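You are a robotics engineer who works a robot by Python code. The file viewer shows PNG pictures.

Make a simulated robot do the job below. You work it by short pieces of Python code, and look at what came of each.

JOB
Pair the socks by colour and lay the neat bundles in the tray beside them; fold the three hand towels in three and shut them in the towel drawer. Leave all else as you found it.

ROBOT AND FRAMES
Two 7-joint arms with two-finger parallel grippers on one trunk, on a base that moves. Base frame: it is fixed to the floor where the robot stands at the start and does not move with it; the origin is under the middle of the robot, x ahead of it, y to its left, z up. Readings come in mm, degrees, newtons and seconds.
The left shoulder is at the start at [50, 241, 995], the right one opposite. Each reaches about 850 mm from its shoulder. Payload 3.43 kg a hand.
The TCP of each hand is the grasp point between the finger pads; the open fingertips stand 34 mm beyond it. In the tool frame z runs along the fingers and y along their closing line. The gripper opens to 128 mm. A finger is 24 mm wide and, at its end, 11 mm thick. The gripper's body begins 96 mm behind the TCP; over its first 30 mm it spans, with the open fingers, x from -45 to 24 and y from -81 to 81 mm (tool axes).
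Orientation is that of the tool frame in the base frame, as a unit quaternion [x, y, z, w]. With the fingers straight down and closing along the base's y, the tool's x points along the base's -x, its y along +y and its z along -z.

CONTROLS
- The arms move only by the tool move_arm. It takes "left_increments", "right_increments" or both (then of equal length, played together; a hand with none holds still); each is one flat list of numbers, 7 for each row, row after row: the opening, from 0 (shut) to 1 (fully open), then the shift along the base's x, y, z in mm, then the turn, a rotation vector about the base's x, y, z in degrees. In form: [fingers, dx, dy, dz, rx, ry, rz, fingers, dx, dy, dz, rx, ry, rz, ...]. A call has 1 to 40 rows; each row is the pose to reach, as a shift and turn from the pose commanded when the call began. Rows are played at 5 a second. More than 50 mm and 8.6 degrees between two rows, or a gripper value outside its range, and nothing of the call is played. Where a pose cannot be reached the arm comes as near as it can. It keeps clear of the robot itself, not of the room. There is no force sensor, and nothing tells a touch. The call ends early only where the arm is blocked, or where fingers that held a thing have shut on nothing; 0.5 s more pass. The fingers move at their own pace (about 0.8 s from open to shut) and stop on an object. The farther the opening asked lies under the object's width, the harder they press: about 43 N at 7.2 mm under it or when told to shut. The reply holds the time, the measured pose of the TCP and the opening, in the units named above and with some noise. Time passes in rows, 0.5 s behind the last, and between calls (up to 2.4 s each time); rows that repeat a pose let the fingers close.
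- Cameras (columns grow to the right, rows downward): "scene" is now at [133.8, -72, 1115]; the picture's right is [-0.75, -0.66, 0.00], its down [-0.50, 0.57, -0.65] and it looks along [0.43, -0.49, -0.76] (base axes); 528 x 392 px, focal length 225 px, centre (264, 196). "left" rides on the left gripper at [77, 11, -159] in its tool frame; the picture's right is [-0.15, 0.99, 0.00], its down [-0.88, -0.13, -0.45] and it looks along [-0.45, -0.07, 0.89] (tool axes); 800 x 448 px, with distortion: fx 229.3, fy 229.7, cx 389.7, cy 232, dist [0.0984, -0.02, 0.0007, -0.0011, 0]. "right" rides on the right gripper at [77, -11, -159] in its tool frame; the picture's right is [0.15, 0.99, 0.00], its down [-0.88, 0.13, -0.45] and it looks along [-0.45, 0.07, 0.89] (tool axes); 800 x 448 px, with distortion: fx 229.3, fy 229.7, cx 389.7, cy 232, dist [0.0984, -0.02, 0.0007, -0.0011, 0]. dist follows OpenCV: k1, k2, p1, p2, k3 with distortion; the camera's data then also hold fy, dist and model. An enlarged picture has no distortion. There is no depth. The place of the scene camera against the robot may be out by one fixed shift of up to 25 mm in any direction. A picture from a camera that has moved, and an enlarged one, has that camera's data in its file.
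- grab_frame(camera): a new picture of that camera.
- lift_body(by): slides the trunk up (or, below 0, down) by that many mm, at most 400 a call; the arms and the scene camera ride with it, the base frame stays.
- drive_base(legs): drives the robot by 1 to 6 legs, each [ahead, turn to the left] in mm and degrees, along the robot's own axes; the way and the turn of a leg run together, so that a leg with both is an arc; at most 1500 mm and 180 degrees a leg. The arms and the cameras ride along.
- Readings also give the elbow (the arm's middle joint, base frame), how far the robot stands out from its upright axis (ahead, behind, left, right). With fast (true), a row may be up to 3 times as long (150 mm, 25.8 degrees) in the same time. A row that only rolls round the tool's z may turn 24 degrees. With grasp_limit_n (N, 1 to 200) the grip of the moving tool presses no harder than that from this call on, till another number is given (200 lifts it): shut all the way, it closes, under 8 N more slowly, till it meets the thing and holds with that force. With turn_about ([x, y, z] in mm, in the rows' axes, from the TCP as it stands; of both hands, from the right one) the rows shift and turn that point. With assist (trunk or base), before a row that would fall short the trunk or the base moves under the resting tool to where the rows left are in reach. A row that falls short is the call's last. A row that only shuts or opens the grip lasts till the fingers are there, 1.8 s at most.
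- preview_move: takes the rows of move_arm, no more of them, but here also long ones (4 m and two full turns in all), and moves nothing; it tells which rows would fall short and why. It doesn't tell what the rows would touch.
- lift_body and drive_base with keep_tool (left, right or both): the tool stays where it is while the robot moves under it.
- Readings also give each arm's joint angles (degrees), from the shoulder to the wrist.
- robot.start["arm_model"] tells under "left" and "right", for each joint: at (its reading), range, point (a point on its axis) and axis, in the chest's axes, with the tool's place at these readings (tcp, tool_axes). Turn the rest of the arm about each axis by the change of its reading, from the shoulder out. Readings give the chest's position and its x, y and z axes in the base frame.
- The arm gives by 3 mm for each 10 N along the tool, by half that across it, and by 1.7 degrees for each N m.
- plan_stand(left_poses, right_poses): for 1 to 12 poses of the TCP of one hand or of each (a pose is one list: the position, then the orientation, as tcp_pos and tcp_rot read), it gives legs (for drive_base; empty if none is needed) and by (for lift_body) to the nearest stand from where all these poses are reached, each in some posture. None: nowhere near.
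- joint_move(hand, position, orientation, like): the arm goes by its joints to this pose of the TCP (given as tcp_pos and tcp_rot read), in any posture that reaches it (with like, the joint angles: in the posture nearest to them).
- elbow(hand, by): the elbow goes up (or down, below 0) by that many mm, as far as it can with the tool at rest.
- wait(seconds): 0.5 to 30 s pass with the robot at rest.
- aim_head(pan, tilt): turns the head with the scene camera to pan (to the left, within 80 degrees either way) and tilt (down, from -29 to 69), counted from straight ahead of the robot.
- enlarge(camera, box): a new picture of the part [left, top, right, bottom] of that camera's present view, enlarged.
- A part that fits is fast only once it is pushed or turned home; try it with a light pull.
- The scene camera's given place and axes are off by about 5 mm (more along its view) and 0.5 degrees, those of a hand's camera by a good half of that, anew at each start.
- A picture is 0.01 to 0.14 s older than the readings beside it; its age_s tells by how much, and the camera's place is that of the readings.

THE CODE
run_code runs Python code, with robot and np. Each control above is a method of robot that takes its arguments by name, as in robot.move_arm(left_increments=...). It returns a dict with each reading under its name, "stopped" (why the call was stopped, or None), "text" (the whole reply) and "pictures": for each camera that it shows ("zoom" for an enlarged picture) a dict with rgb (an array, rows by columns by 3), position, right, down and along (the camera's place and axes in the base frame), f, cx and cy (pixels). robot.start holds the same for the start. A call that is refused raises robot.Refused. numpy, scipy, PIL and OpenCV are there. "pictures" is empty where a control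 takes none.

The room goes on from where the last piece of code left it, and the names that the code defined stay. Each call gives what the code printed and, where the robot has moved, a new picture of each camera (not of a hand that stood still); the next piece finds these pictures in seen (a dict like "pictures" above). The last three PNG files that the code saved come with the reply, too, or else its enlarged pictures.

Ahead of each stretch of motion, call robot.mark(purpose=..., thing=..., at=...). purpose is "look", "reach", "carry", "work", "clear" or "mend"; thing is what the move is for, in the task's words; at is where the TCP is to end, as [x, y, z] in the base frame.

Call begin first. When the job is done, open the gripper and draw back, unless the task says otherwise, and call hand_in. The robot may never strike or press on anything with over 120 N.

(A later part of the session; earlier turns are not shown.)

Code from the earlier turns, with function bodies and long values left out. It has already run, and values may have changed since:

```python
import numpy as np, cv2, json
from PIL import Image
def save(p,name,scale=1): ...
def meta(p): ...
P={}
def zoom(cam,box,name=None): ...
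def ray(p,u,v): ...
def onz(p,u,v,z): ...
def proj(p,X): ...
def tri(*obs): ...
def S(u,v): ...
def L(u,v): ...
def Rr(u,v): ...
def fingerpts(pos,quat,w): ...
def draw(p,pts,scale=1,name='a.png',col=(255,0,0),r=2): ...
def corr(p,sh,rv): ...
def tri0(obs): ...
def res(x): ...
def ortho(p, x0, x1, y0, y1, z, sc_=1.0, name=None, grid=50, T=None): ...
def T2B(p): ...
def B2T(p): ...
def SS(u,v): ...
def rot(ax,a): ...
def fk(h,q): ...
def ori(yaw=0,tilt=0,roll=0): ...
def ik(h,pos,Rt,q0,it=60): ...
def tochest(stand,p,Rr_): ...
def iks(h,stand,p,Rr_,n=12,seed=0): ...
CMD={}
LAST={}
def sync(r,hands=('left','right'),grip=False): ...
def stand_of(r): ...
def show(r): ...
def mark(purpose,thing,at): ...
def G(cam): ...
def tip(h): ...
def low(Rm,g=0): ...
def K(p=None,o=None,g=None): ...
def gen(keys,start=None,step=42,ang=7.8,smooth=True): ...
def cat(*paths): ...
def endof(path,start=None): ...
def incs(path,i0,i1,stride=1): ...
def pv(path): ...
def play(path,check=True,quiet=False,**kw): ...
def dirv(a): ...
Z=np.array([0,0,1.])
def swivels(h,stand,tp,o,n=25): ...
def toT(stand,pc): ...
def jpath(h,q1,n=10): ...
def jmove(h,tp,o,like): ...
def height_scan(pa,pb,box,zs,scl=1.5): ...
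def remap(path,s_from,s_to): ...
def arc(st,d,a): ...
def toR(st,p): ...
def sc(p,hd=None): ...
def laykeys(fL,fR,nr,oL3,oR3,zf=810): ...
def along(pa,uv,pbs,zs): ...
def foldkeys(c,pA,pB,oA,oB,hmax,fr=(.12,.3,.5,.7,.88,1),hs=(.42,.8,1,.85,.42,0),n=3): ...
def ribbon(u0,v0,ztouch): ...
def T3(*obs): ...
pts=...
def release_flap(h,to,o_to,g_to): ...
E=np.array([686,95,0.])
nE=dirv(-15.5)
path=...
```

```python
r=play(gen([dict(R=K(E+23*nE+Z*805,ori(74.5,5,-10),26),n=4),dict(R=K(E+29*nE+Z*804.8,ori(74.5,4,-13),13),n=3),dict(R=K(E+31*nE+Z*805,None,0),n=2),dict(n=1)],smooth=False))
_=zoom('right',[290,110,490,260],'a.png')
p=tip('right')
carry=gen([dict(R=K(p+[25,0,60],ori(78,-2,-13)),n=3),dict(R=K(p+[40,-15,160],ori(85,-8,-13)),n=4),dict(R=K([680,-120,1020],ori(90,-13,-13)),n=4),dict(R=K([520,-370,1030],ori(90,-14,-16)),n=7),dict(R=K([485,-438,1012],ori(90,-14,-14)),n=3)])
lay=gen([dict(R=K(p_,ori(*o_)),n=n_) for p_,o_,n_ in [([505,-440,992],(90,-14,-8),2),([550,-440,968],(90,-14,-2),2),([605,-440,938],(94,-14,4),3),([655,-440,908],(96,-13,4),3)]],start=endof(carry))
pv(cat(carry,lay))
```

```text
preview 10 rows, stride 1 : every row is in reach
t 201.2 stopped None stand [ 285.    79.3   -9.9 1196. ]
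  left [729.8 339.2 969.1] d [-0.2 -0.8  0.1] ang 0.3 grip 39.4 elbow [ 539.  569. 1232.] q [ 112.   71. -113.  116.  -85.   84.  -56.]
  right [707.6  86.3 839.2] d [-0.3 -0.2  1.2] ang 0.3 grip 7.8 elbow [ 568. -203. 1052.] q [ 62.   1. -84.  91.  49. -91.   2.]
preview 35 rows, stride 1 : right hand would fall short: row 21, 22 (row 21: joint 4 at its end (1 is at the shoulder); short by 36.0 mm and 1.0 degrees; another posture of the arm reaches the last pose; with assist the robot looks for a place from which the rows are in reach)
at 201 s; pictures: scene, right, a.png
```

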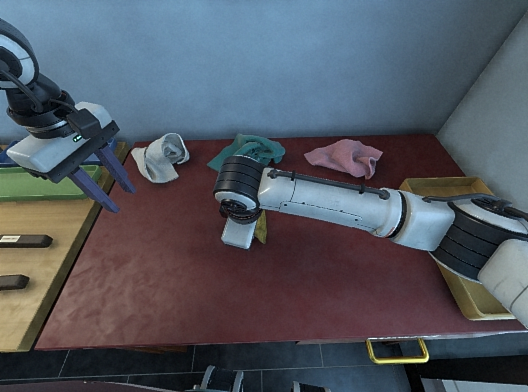

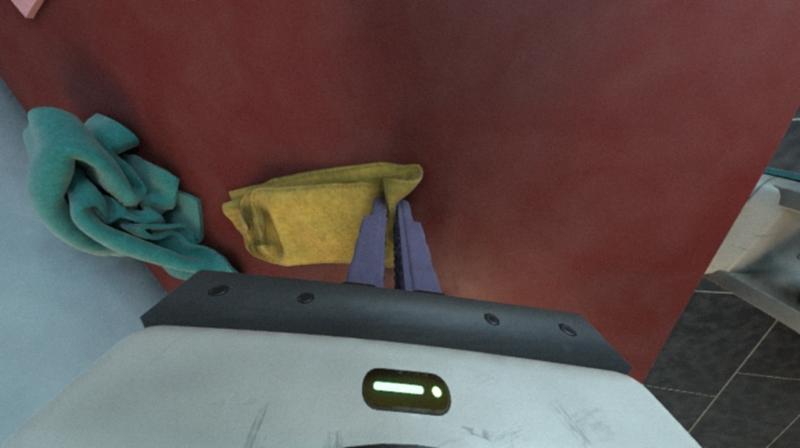

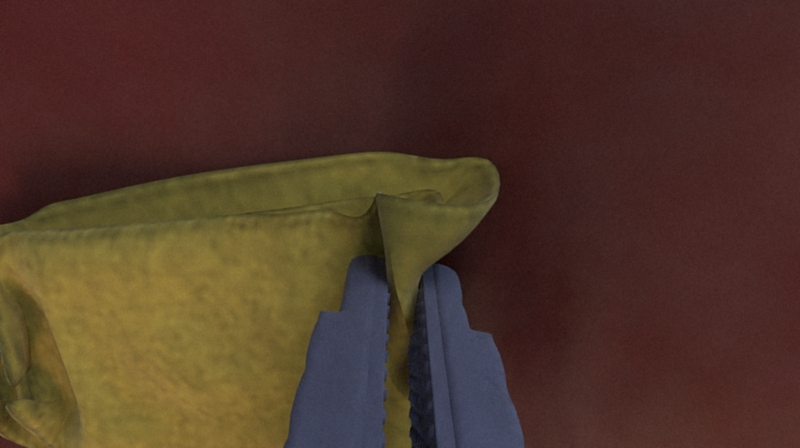

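```python
mark('carry','yellow sock bundle',[580,-435,862])
carry=gen([dict(R=K(p+[25,0,60],ori(78,-2,-13)),n=3),dict(R=K(p+[40,-15,160],ori(85,-8,-11)),n=4),dict(R=K([690,-120,1020],ori(90,-12,-6)),n=4),dict(R=K([550,-380,1030],ori(90,-12,0)),n=7),dict(R=K([487,-438,1020],ori(90,-13,0)),n=3)])
lay=gen([dict(R=K(p_,ori(*o_)),n=n_) for p_,o_,n_ in [([500,-440,995],(90,-13,0),2),([550,-440,968],(90,-13,2),2),([605,-440,938],(94,-13,5),3),([655,-440,908],(96,-12,4),3)]],start=endof(carry))
r=play(cat(carry,lay))
_=zoom('scene',[410,190,528,330],'a.png');_=zoom('right',[290,100,560,290],'c.png')
```

```text
preview 35 rows, stride 1 : every row is in reach
t 208.6 stopped None stand [ 285.    79.3   -9.9 1195.3]
  left [730.1 339.2 968.9] d [ 0.1 -0.8 -0.1] ang 0.3 grip 39.4 elbow [ 539.  569. 1232.] q [ 112.   71. -113.  116.  -85.   85.  -56.]
  right [ 656.8 -432.9  941. ] d [ 0.2 -0.2 -0.2] ang 0.4 grip 7.6 elbow [ 383. -468. 1202.] q [ 94.  67. -99.  98.  80. -91. -75.]
at 209 s; pictures: scene, right, a.png, c.png
```

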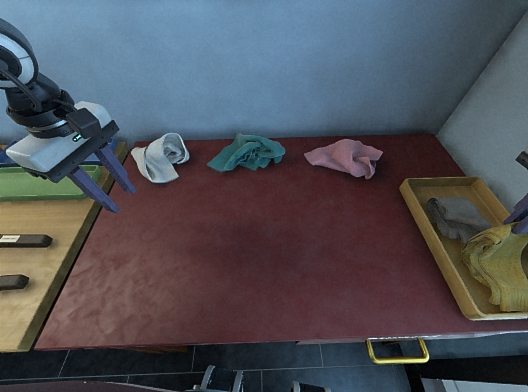

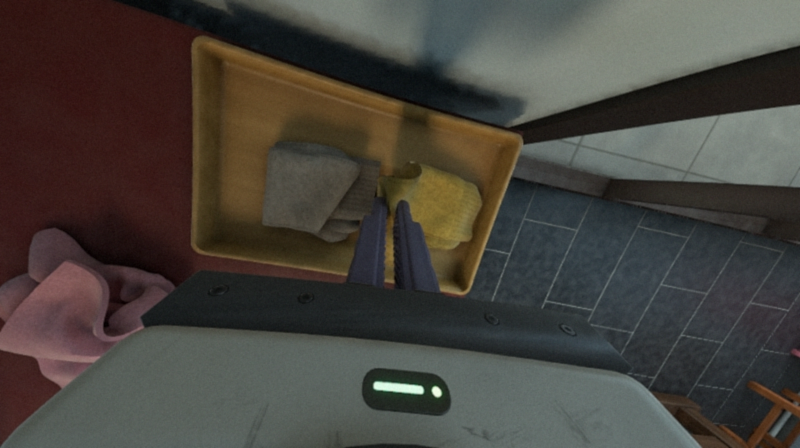

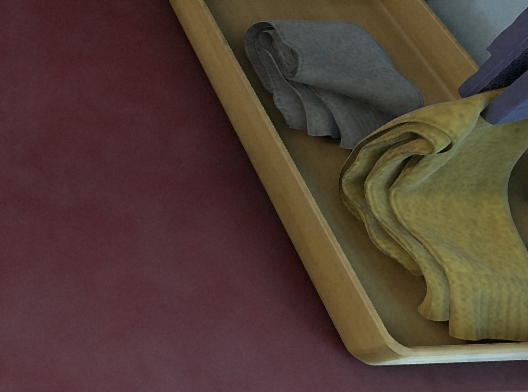

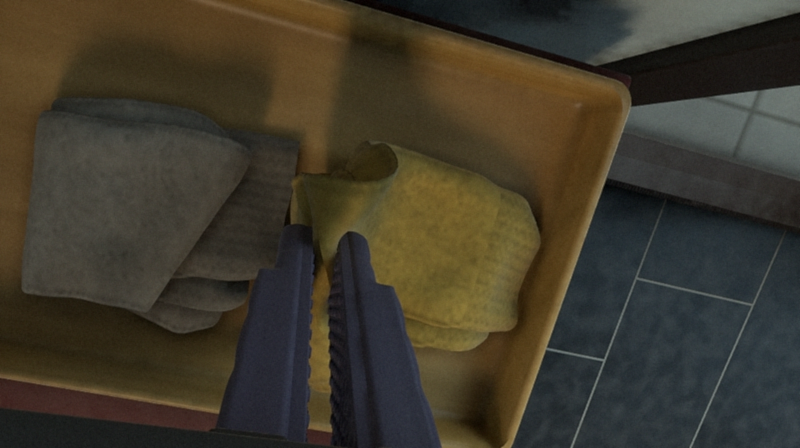

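```python
mark('work','fold the yellow bundle',[558,-428,858])
pts=[([652,-438,890],(87,-10,-8),3),([631,-436,874],(79,-7,-20),3),([605,-435,860],(73,-4,-30),3),([584,-434,846],(71,-2,-36),3),([577,-434,830],(71,-2,-37),2)]
r=play(gen([dict(R=K(p_,ori(*o_)),n=n_) for p_,o_,n_ in pts]))
_=zoom('scene',[410,190,528,330],'a.png');_=zoom('right',[290,100,530,280],'c.png')
```

```text
preview 14 rows, stride 1 : every row is in reach
t 212.0 stopped None stand [ 285.    79.3   -9.9 1195.3]
  left [730.1 339.2 968.9] d [ 0.1 -0.8 -0.1] ang 0.3 grip 39.4 elbow [ 539.  569. 1233.] q [ 112.   71. -114.  116.  -85.   84.  -56.]
  right [ 558.1 -426.7  857.7] d [ 0.2 -0.3  0.6] ang 0.4 grip 7.4 elbow [ 177. -457. 1194.] q [  82.  105. -119.  132.   26.  -40.  -24.]
at 212 s; pictures: scene, right, a.png, c.png
```

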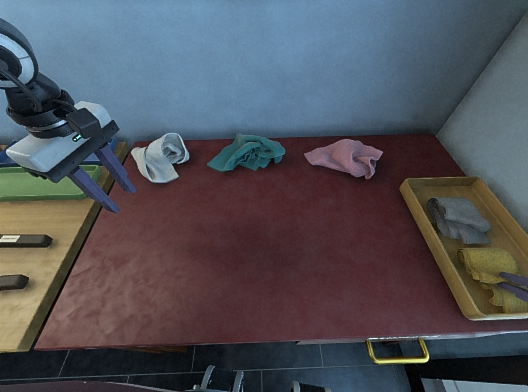

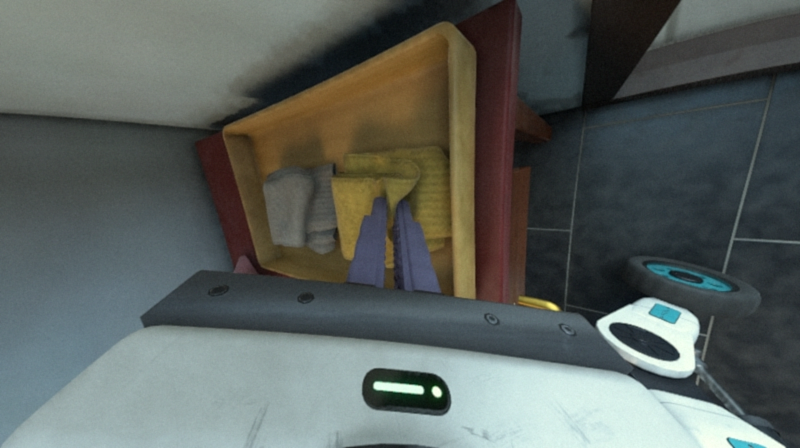

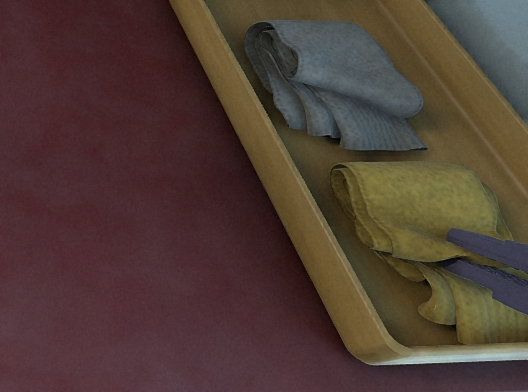

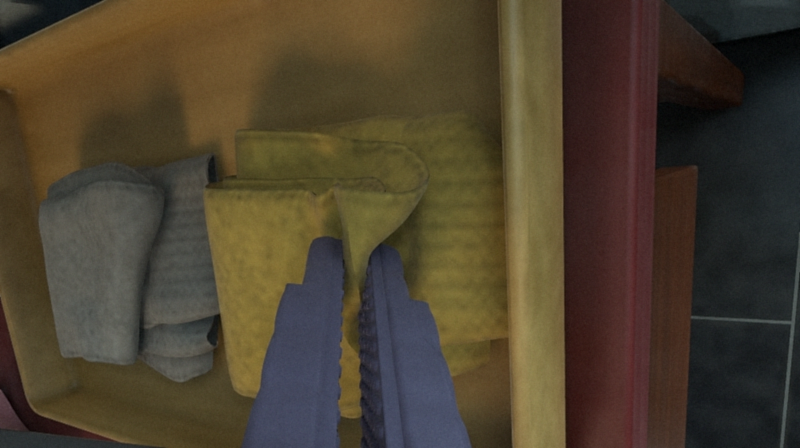

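```python
mark('clear','yellow sock bundle',[660,-360,960])
p=tip('right'); o=CMD['right'][1]; zt=o.apply([0,0,1]); yt=o.apply([0,1,0]); up_=yt if yt[2]>0 else -yt; hz=-np.array([zt[0],zt[1],0]); hz/=np.linalg.norm(hz)
path=gen([dict(R=K(p+up_*7+Z*1.5,None,20),n=3),dict(R=K(p+up_*7-zt*22+9*hz,ori(71,-2,-33)),n=3),dict(R=K(p-zt*55+12*hz+Z*10,ori(71,-2,-22)),n=2),dict(R=K([660,-370,925],ori(72,0,-5),44),n=6)])
r=play(path)
_=zoom('scene',[410,190,528,330],'a.png');_=zoom('right',[220,0,580,220],'b.png')
```

```text
preview 15 rows, stride 1 : every row is in reach
t 215.6 stopped None stand [ 285.    79.3   -9.9 1195.2]
  left [729.9 339.1 969.1] d [-0.1 -0.9  0.1] ang 0.3 grip 39.4 elbow [ 539.  569. 1233.] q [ 112.   71. -114.  116.  -85.   84.  -56.]
  right [ 657.1 -369.6  959.2] d [-0.1 -0.5  0.3] ang 0.2 grip 44.4 elbow [ 358. -473. 1191.] q [ 88.  72. -88. 107.  86. -87. -47.]
at 216 s; pictures: scene, right, a.png, b.png
```

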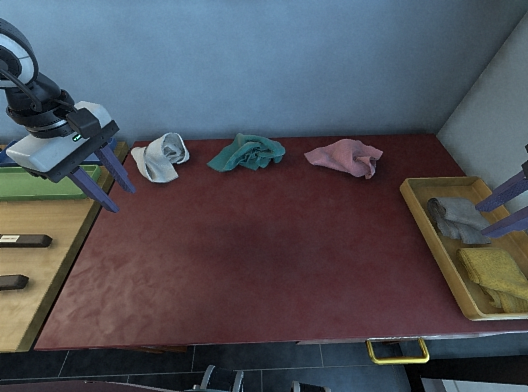

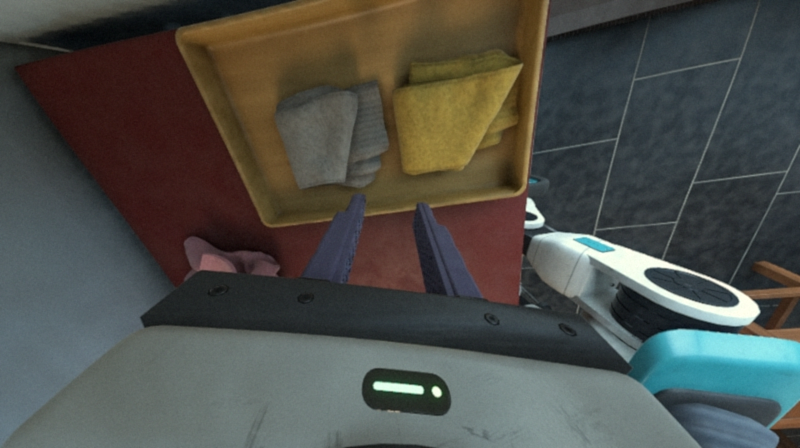

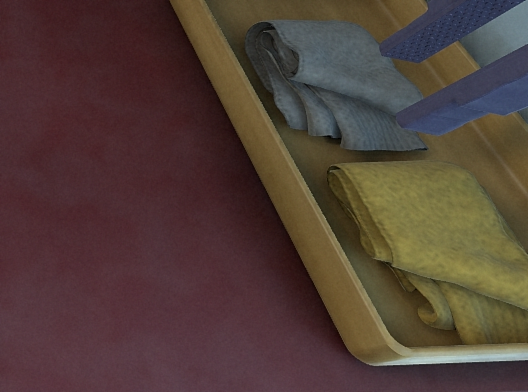

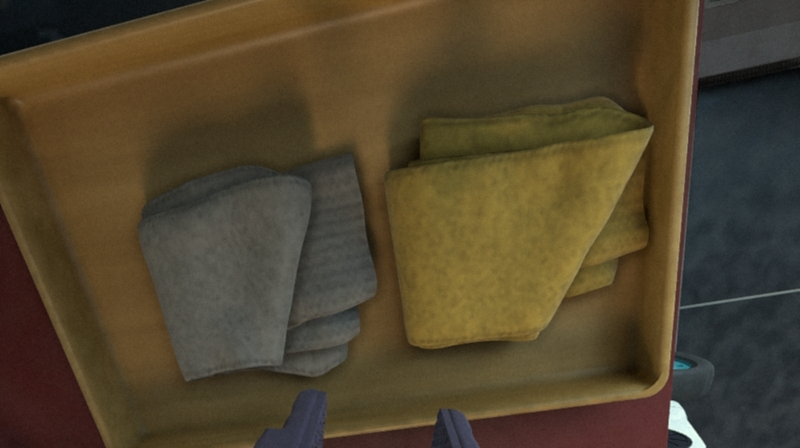

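```python
P['tw']=sc(zoom('scene',[118,122,206,188])); save(P['tw'],'a.png',2)
P['tt']=sc(zoom('scene',[202,120,290,186])); save(P['tt'],'b.png',2)
P['tp']=sc(zoom('scene',[298,124,386,190])); save(P['tp'],'c.png',2)
P['l11']=G('left')
```

```text
at 216 s; pictures: a.png, b.png, c.png
```

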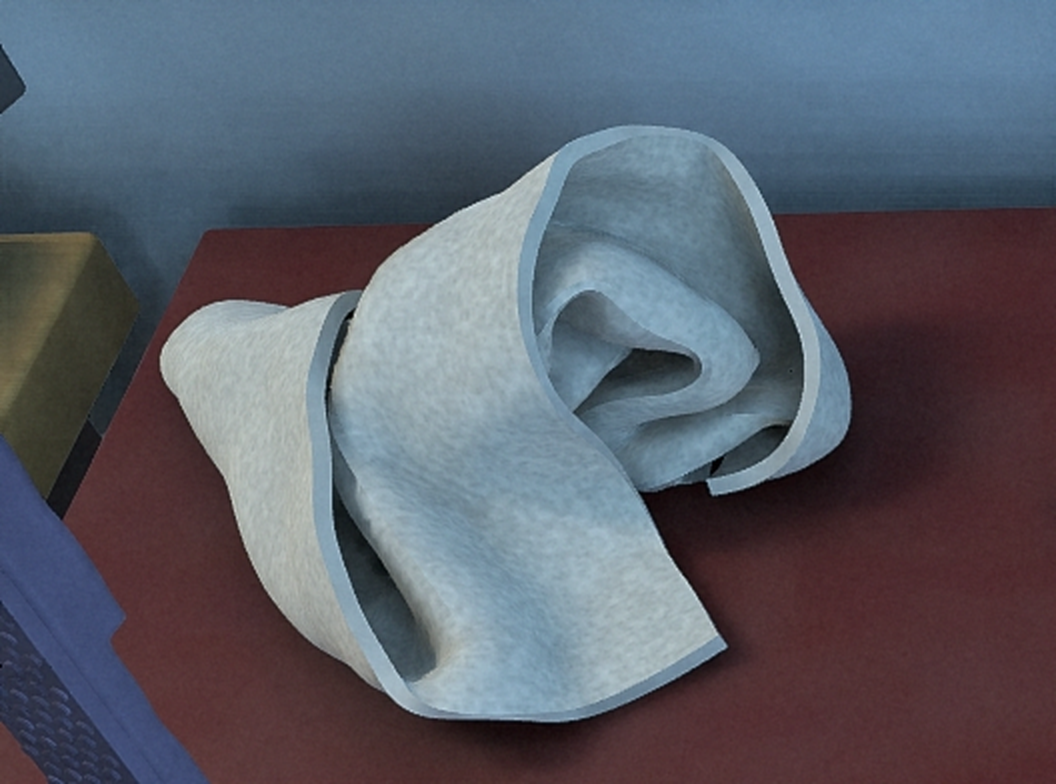

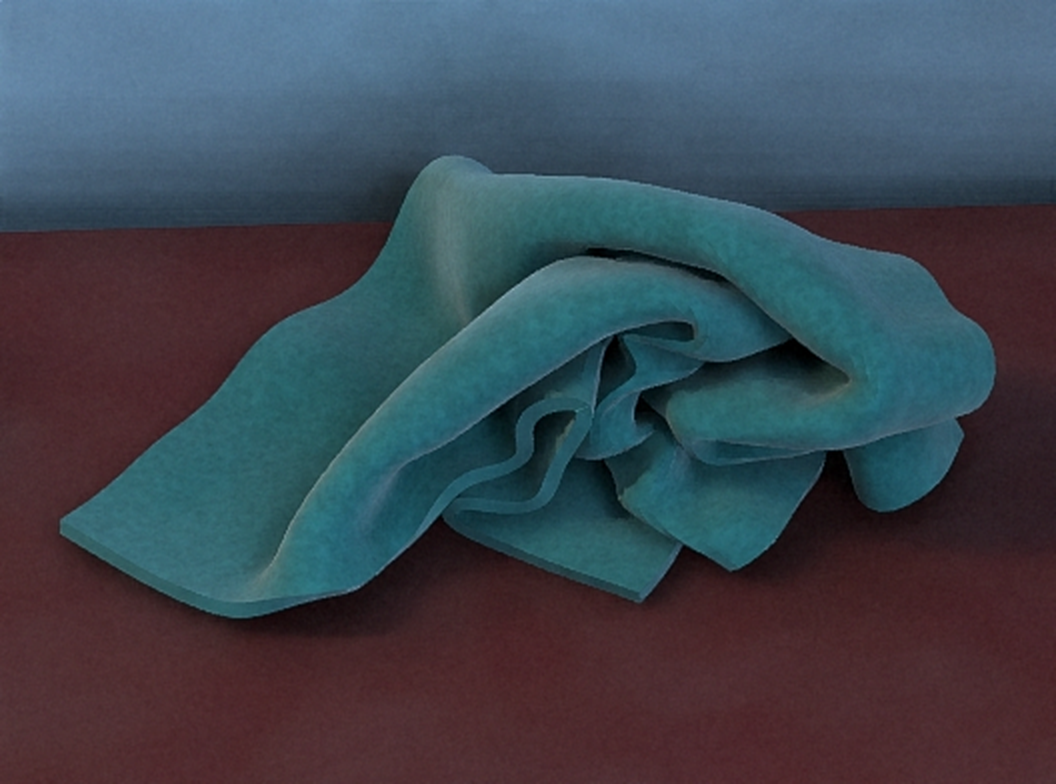

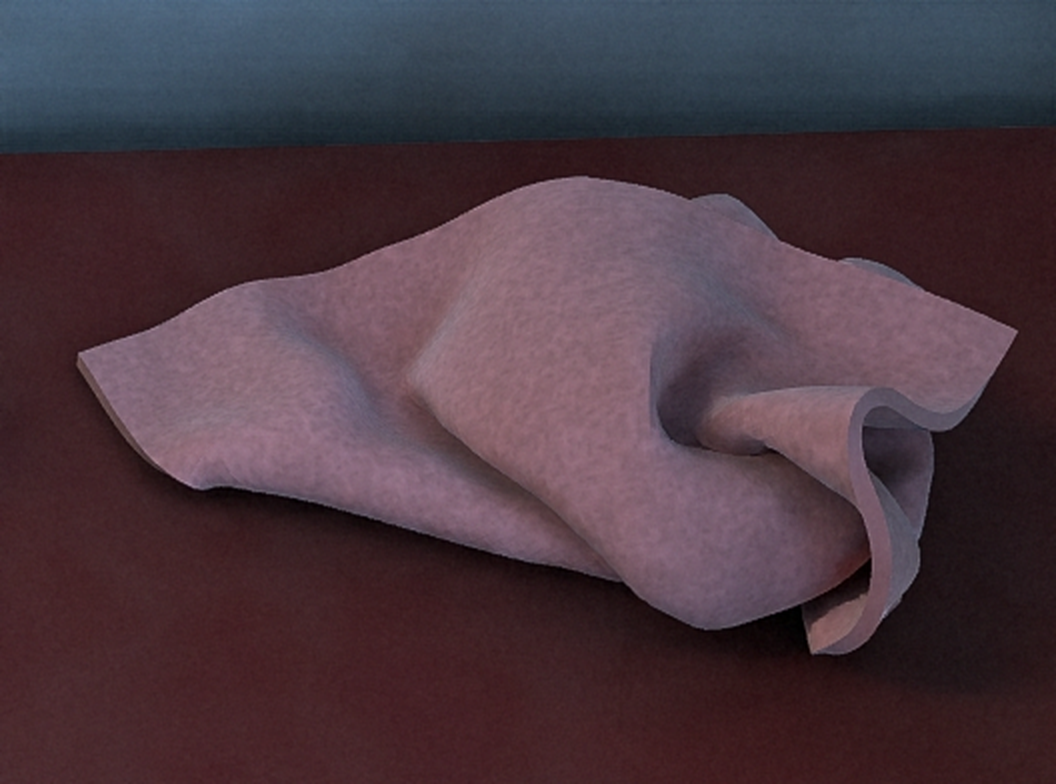

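```python
def crop(p,box,s,name):
    im=np.asarray(p['rgb']).astype(np.uint8)[box[1]:box[3],box[0]:box[2]]
    Image.fromarray(cv2.resize(im,None,fx=s,fy=s,interpolation=cv2.INTER_CUBIC)).save(name)
tp=P['tp']
print('pink L',T3((tp,80/2,357/2),(P['t3'],43,206),(P['r6'],262,196)))
print('pink R',T3((tp,1017/2,332/2),(P['t3'],456,163),(P['l6'],33,319)))
print('pink front',T3((tp,815/2,652/2),(P['t3'],365,281),(P['r6'],318,55)))
print('white c1',T3((P['tw'],727/2,645/2),(P['t1'],265,340),(P['l11'],268,211)))
print('white c2',T3((P['tw'],712/2,490/2),(P['t1'],264,282)))
print('teal L',T3((P['tt'],62/2,525/2),(P['t1'],455,294),(P['l11'],200,178)))
crop(P['r6'],(150,0,340,210),4,'a.png'); crop(P['l11'],(150,180,340,330),5,'b.png')
crop(P['l2'],(180,190,500,300),4,'c.png')
```

```text
pink L (array([996.5, -86.6, 806.6]), [1.5, 1.4, 1.0])
pink R (array([ 954.2, -320.2,  858.7]), [16.1, 12.4, 28.2])
pink front (array([ 878.9, -255.9,  808.8]), [4.8, 5.5, 9.2])
white c1 (array([907.2, 299.6, 811.3]), [1.5, 0.6, 1.4])
white c2 (array([955. , 312.1, 818.6]), [0.3, 0.3])
teal L (array([949.6, 222.4, 815.1]), [0.9, 1.3, 1.8])
at 216 s; pictures: a.png, b.png, c.png
```

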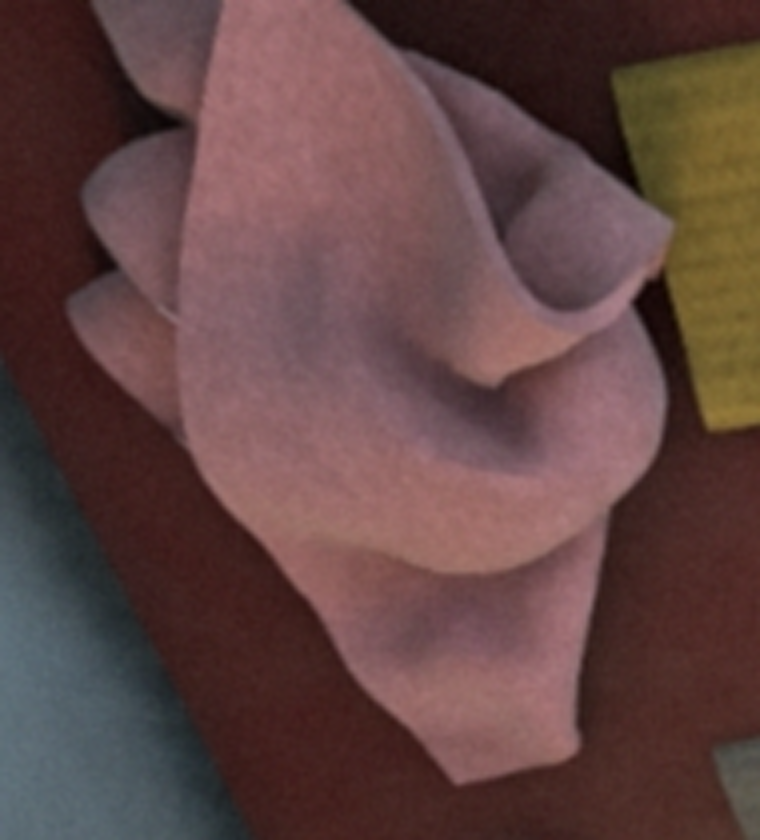

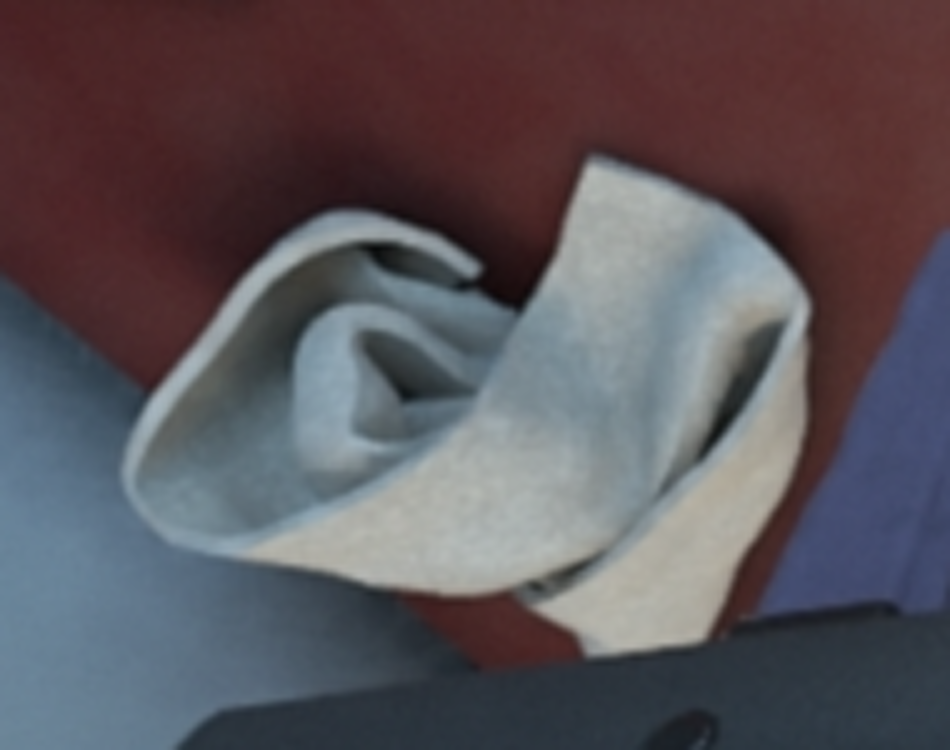

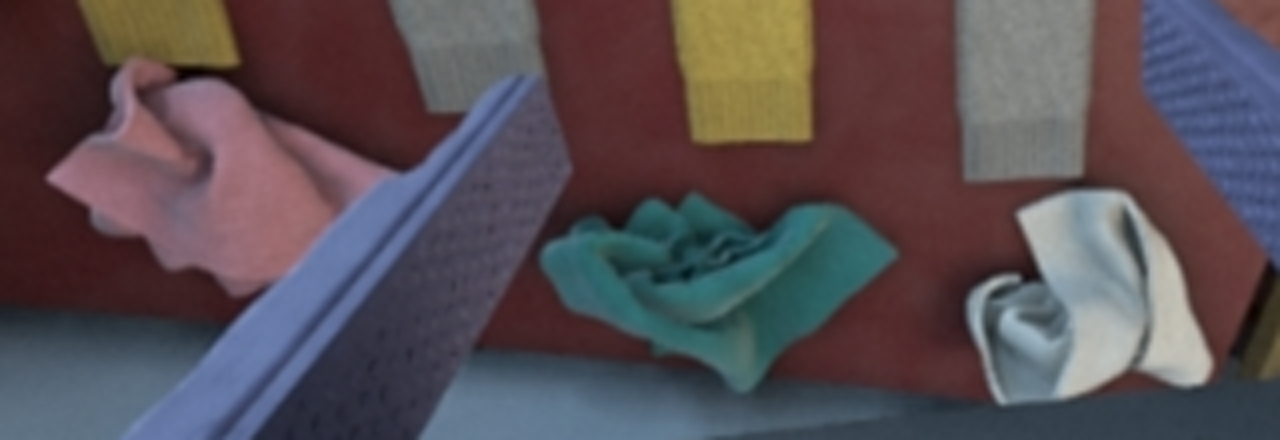

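```python
print('pink R',T3((tp,1017/2,332/2),(P['t3'],456,163),(P['l8'],33,319),(P['l2'],191.7,234.7)))
st=stand_of(LAST)
for obs in [[(P['l6'],585,101),(P['l8'],629,17),(P['l10'],505,46)],[(P['l6'],716,283),(P['l8'],793,277),(P['l10'],602,87)]]:
    X,e=T3(*obs); print(toR(st,X),e)
crop(P['l10'],(330,0,700,220),3,'a.png');crop(P['l6'],(400,0,800,330),3,'b.png')
```

```text
pink R (array([ 943.6, -306.7,  852.2]), [0.8, 1.2, 1.2, 0.9])
[-108.8  -15.4  674.8] [19.3, 51.7, 34.0]
[ 98.3 130.  954.6] [9.0, 3.1, 12.1]
at 216 s; pictures: a.png, b.png
```

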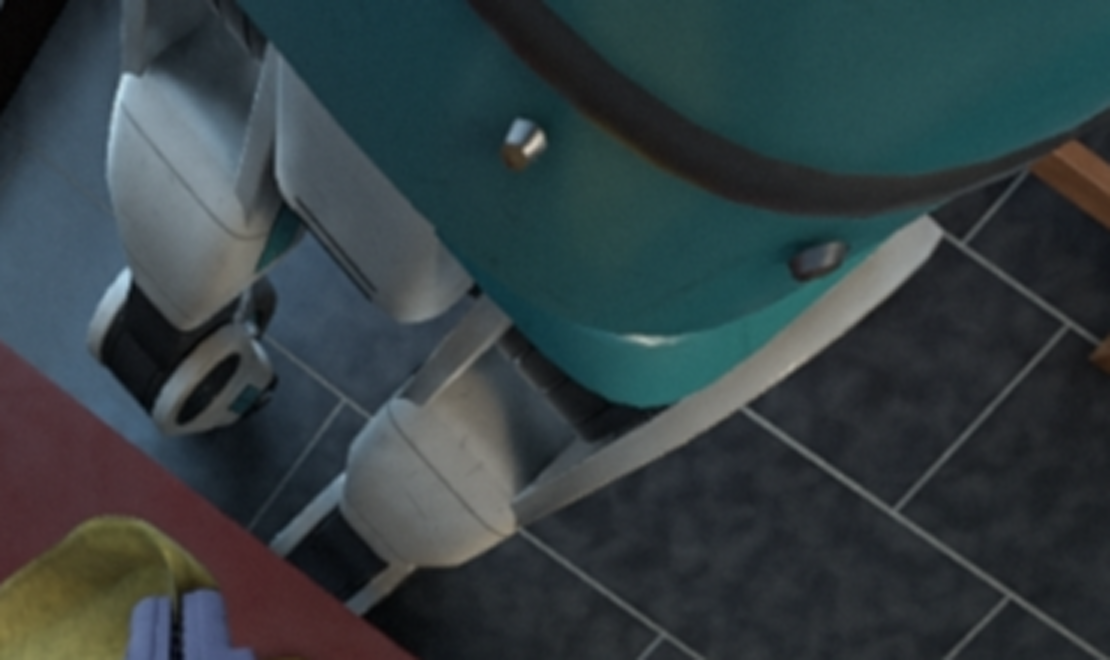

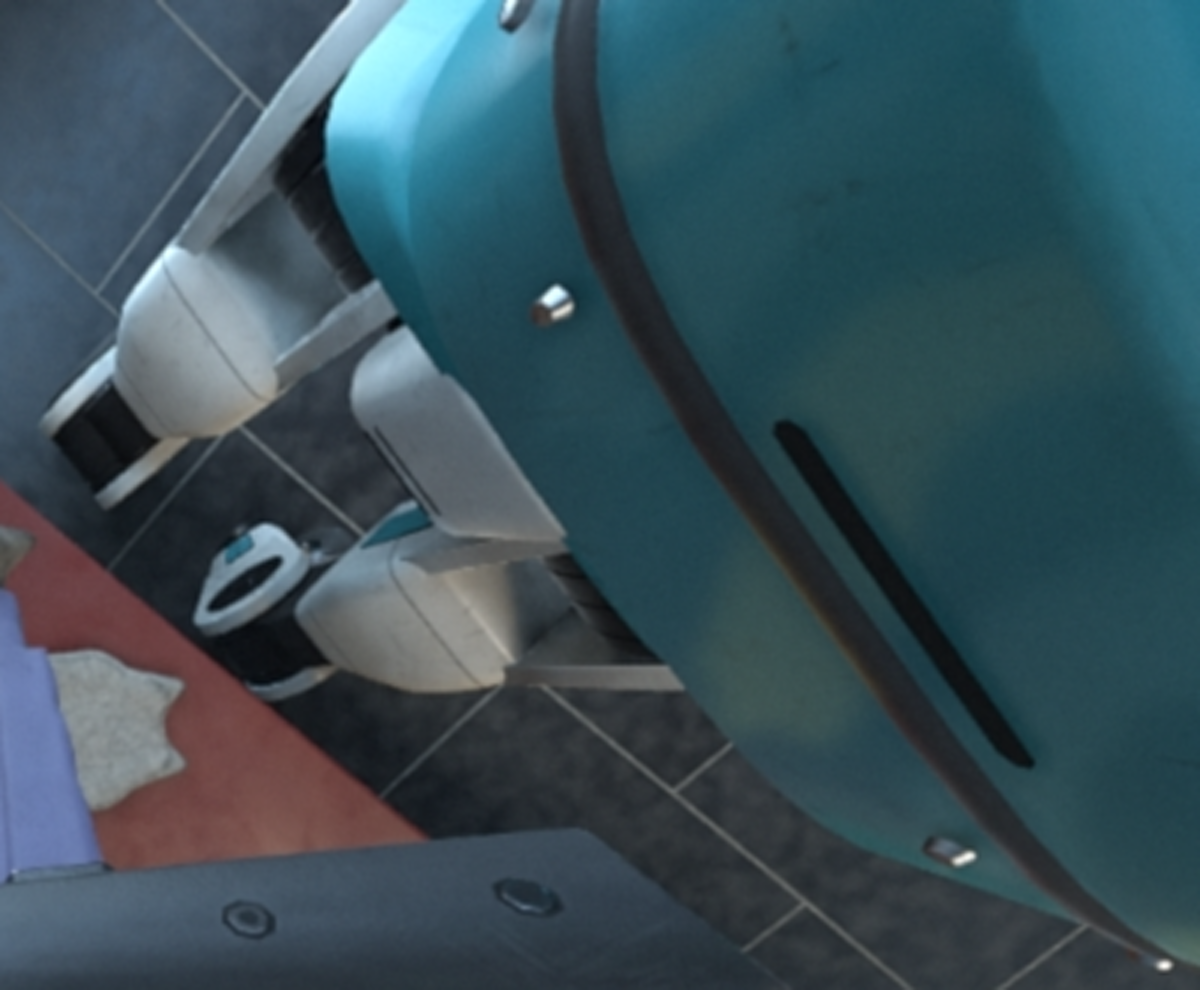

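```python
for obs in [[(P['l6'],585,101),(P['l8'],629,17)],[(P['l6'],716,283),(P['l8'],793,277),(P['l10'],505,46)],[(P['l6'],472,222),(P['l10'],464,188-0)]][:2]:
    X,e=T3(*obs); print(toR(st,X),e)
for n,obs in dict(kneeR=[(P['l6'],433,167),(P['l10'],385,143)],thighRtop=[(P['l6'],460,82),(P['l10'],372,25)],pelvis=[(P['l6'],518,130),(P['l10'],423,60)]).items():
    X,e=T3(*obs); print(n,toR(st,X),e)
```

```text
[137.6 -79.9 996.7] [0.1, 0.1]
[139.   74.8 996.8] [0.5, 1.1, 0.8]
kneeR [137.  -89.4 394.2] [1.7, 1.7]
thighRtop [  47.4 -186.7  658.4] [0.8, 0.8]
pelvis [ 47.7 -53.4 725.2] [1.8, 1.8]
at 216 s; pictures: none, as the robot has not moved
```

```python
cL=np.array([996,-87,806.]); cR=np.array([944,-307,852.])
mark('reach','pink towel',cR+[0,15,25])
r=robot.drive_base(legs=[[60,0]]); sync(r); show(r)
oL=ori(157,-28); oR=ori(0,18,33)
def lowpt(o,p):
    "tip centre such that the fingertip's lowest corner (across its width) is at p"
    x=o.apply([1,0,0]); return np.array(p,float)+(12*x if x[2]>0 else -12*x)*(1 if abs(x[2])>.05 else 0)
gLp=lowpt(oL,cL*[1,1,0]-13*dirv(67)+Z*801)
gRp=np.array([943,-279,843.]); zR=oR.apply([0,0,1]); print(gLp,zR)
path=gen([dict(L=K([850,120,940],ori(115,-14),44),R=K([850,-350,930],ori(30,10,20),36),n=6),dict(L=K(gLp+[-25,20,75],oL),R=K(gRp-zR*75,oR,34),n=6),dict(L=K(gLp+[-5,3,35]),R=K(gRp-zR*45),n=3)])
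pv(cat(path,gen([dict(L=K(gLp),R=K(gRp),n=2)],start=endof(path))))
```

```text
t 216.8 stopped None stand [ 344.9   65.5  -10.1 1195.2]
  left [789.3 329.2 968.6] d [0. 0. 0.] ang 0.0 grip 39.4 elbow [ 597.  558. 1233.] q [ 112.   71. -114.  116.  -85.   84.  -56.]
  right [ 717.4 -379.4  958.5] d [0. 0. 0.] ang 0.0 grip 44.4 elbow [ 417. -483. 1191.] q [ 88.  72. -87. 107.  86. -87. -47.]
[1000.7 -103.1  806.6] [ 0.3  0.5 -0.8]
preview 19 rows, stride 1 : every row is in reach
at 217 s; pictures: scene, right, left
```

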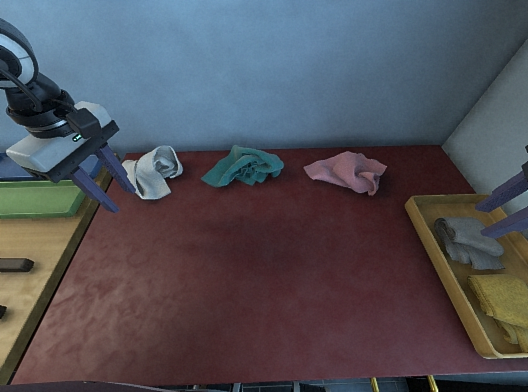

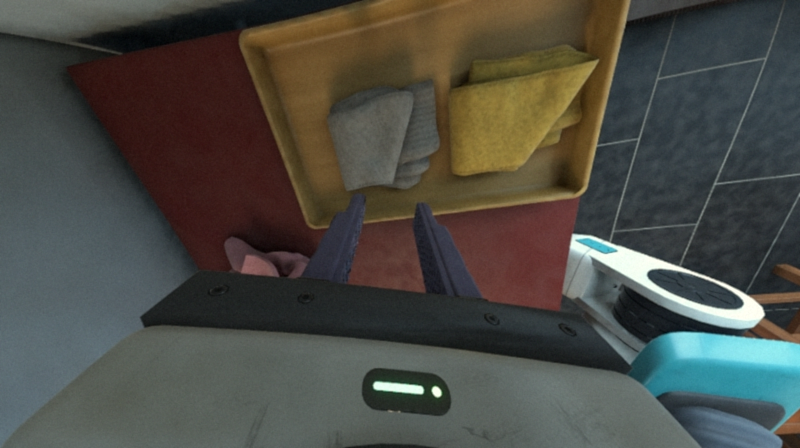

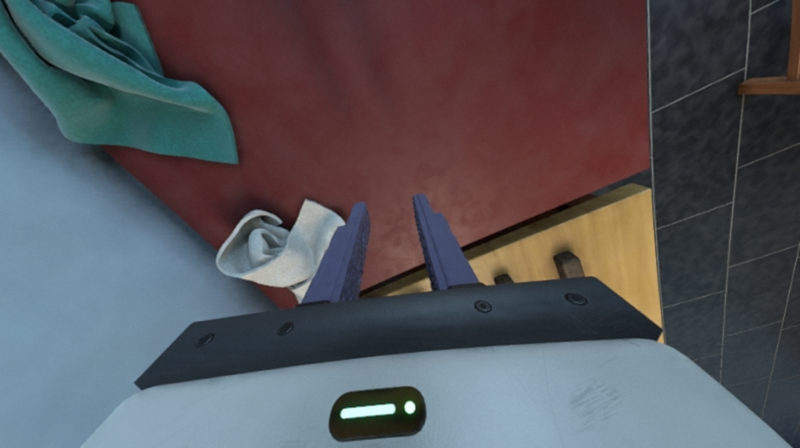

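```python
path=gen([dict(L=K([840,90,945],ori(115,-14),44),R=K([850,-350,930],ori(30,10,20),36),n=6),dict(L=K(gLp+[-25,15,80],oL),R=K(gRp-zR*75,oR,34),n=6),dict(L=K(gLp+[-5,3,35]),R=K(gRp-zR*45),n=3)])
r=play(path)
zl=zoom('left',[270,90,510,290],'a.png');zr=zoom('right',[290,110,500,280],'b.png')
print(proj(zl,T2B(cL)),proj(zr,T2B(cR)))
_=ortho(G('left'),900,1080,-220,-20,806,4,'c.png',T=T2B,grid=20)
```

```text
preview 17 rows, stride 1 : every row is in reach
t 220.6 stopped None stand [ 345.2   65.4  -10.1 1195.5]
  left [981.2 -94.2 871.3] d [ 0.2 -0.4 -0.4] ang 0.2 grip 42.4 elbow [ 729.  193. 1172.] q [  87.   -6. -113.   48.  -99.   51.   50.]
  right [ 922.6 -321.9  906. ] d [ 0.1  0.1 -0. ] ang 0.2 grip 35.4 elbow [ 567. -397. 1132.] q [ 75.  39. -77.  43. 116. -73. -20.]
[378.2 292.6] [333.4 242.9]
at 221 s; pictures: scene, right, left, a.png, b.png, c.png
```

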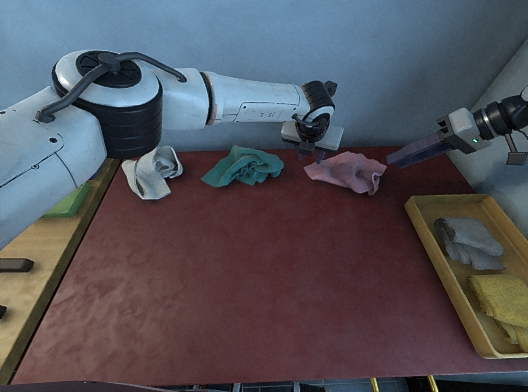

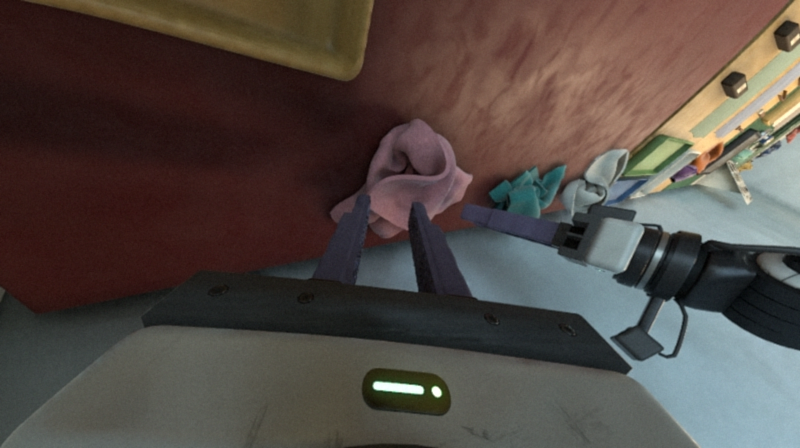

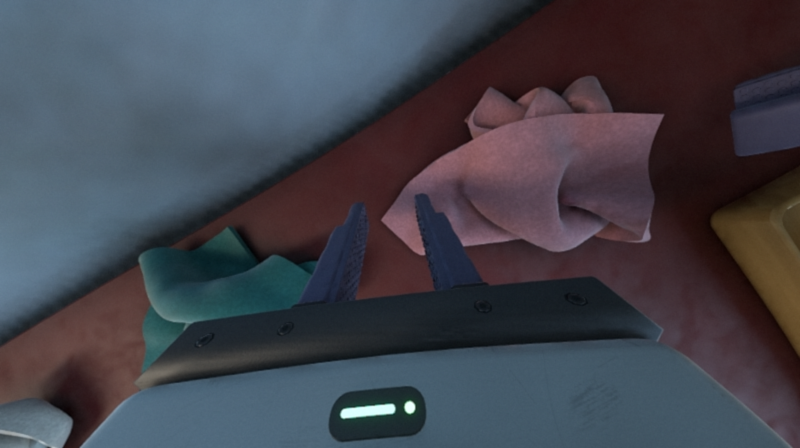

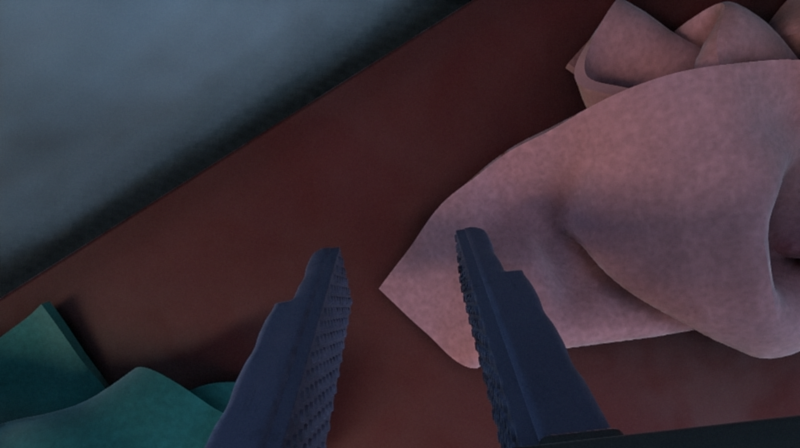

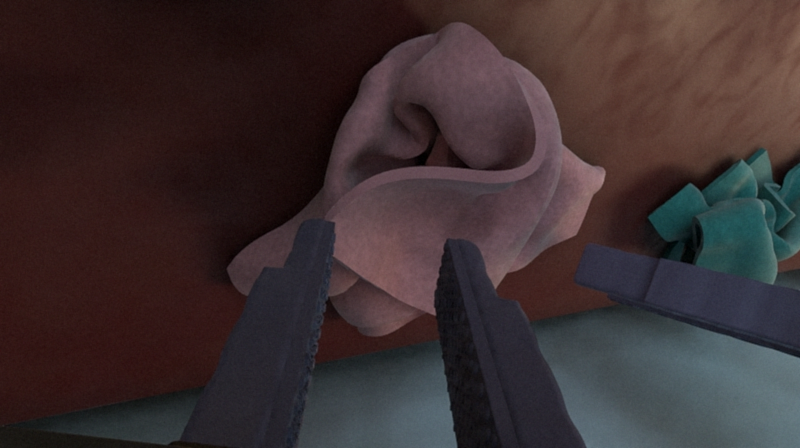

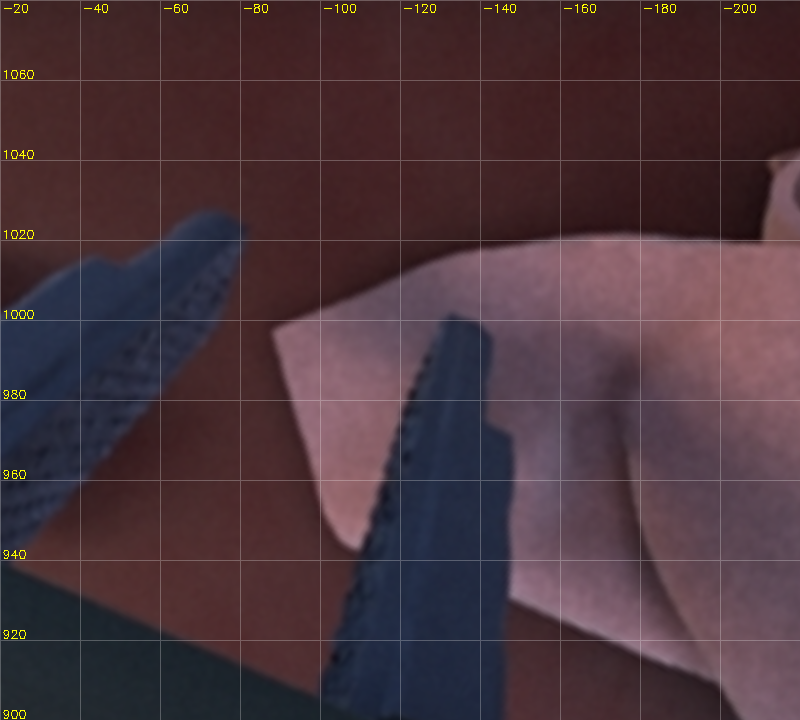

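```python
yR=oR.apply([0,1,0]); print(yR)
cL=np.array([997,-88,806.])
oL=ori(157,-28,4)   # hand's left is the inner finger here
print(oL.apply([0,1,0]))
gLp=lowpt(oL,cL*[1,1,0]-13*dirv(67)+Z*801.5); gR1=gRp-4*yR
r=play(gen([dict(L=K(gLp+Z*18,oL,44),R=K(gR1-zR*28,None,42),n=3),dict(L=K(gLp),R=K(gR1),n=3)]))
zl=zoom('left',[290,110,490,270],'a.png');zr=zoom('right',[290,110,500,280],'b.png');_=zoom('scene',[295,120,425,210],'c.png')
```

```text
[-0.2  0.8  0.5]
[-0.4 -0.9  0.1]
preview 6 rows, stride 1 : every row is in reach
t 222.1 stopped None stand [ 345.2   65.4  -10.1 1195.5]
  left [988.  -95.5 837.6] d [0.  0.2 0.5] ang 0.2 grip 42.4 elbow [ 725.  192. 1144.] q [  82.   -6. -111.   42.  -97.   46.   43.]
  right [ 934.4 -301.   867.5] d [-0.4 -0.1 -0.5] ang 0.2 grip 42.4 elbow [ 583. -373. 1114.] q [ 71.  33. -76.  36. 115. -71. -22.]
at 222 s; pictures: scene, right, left, a.png, b.png, c.png
```

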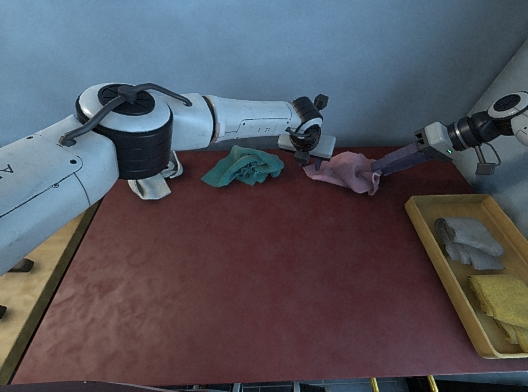

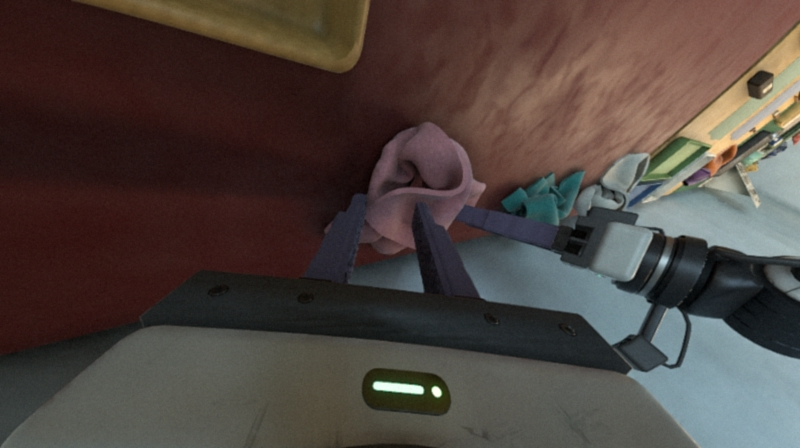

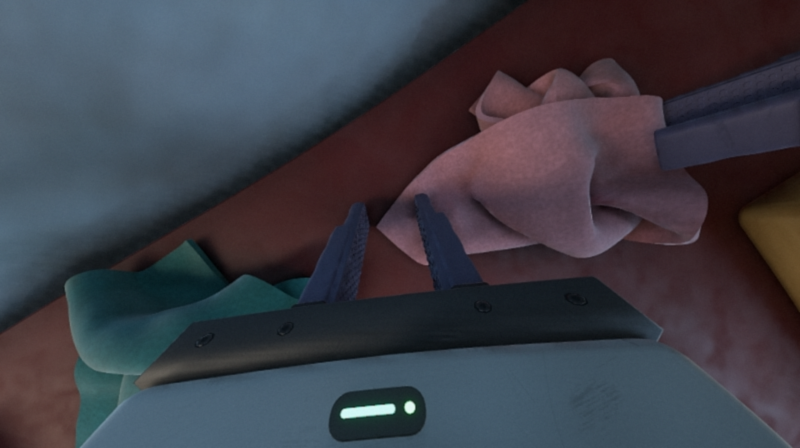

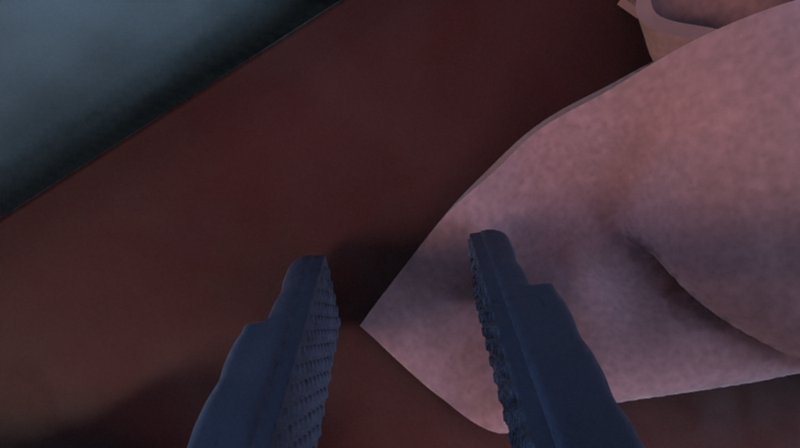

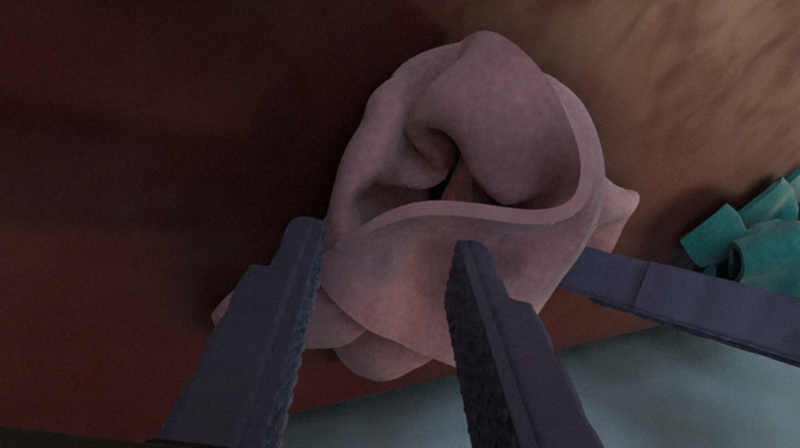

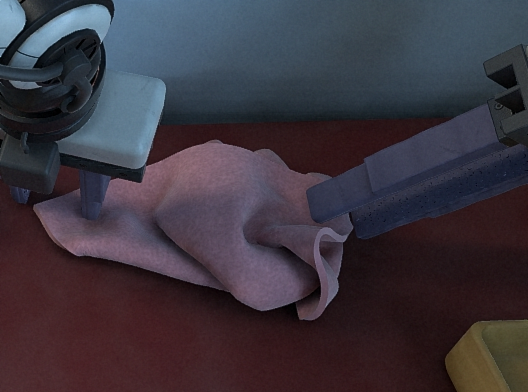

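```python
zl2=zoom('left',[600,60,760,200],'a.png');zr2=zoom('right',[335,165,445,255],'b.png')
def intool(h,X):
    return CMD[h][1].inv().apply(np.array(X)-tip(h))
X,e=T3((G('left'),663,97),(zr,320,268)); print(X,e,intool('right',X))
```

```text
[ 957.  -304.3  833.8] [7.4, 7.4] [-10.5 -24.4  -2.8]
at 222 s; pictures: a.png, b.png
```

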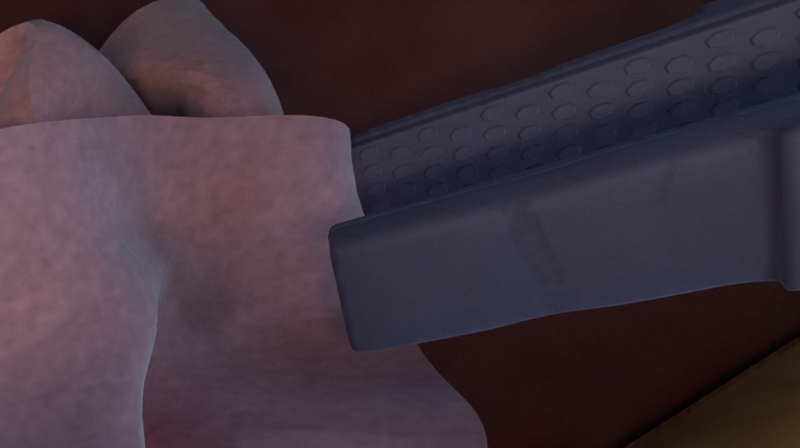

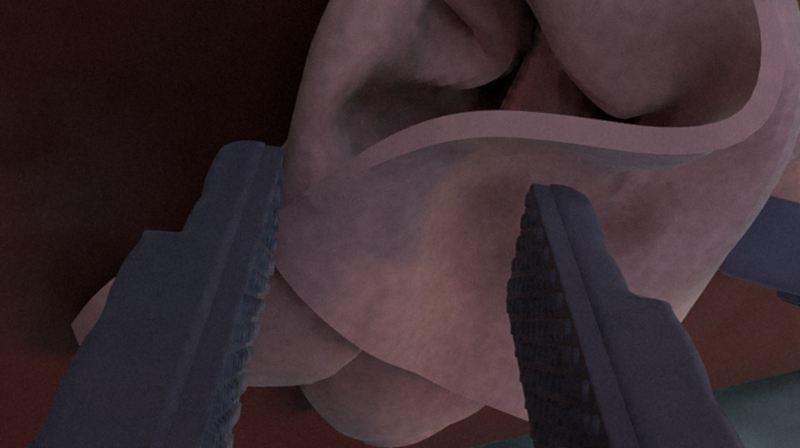

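```python
r=play(gen([dict(R=K(gR1-10*yR,None,62),n=3),dict(n=1)]))
zl2=zoom('left',[600,60,760,200],'a.png');zr2=zoom('right',[315,165,455,265],'b.png')
```

```text
preview 4 rows, stride 1 : every row is in reach
t 222.9 stopped None stand [ 345.2   65.4  -10.1 1195.5]
  left [987.7 -95.6 837.6] d [-0.3  0.1  0.5] ang 0.2 grip 42.4 elbow [ 726.  192. 1144.] q [  82.   -6. -111.   42.  -97.   46.   43.]
  right [ 936.4 -308.6  863.8] d [-0.2  0.6  0.9] ang 0.2 grip 62.4 elbow [ 588. -366. 1113.] q [ 72.  31. -76.  32. 115. -72. -25.]
at 223 s; pictures: scene, right, a.png, b.png
```

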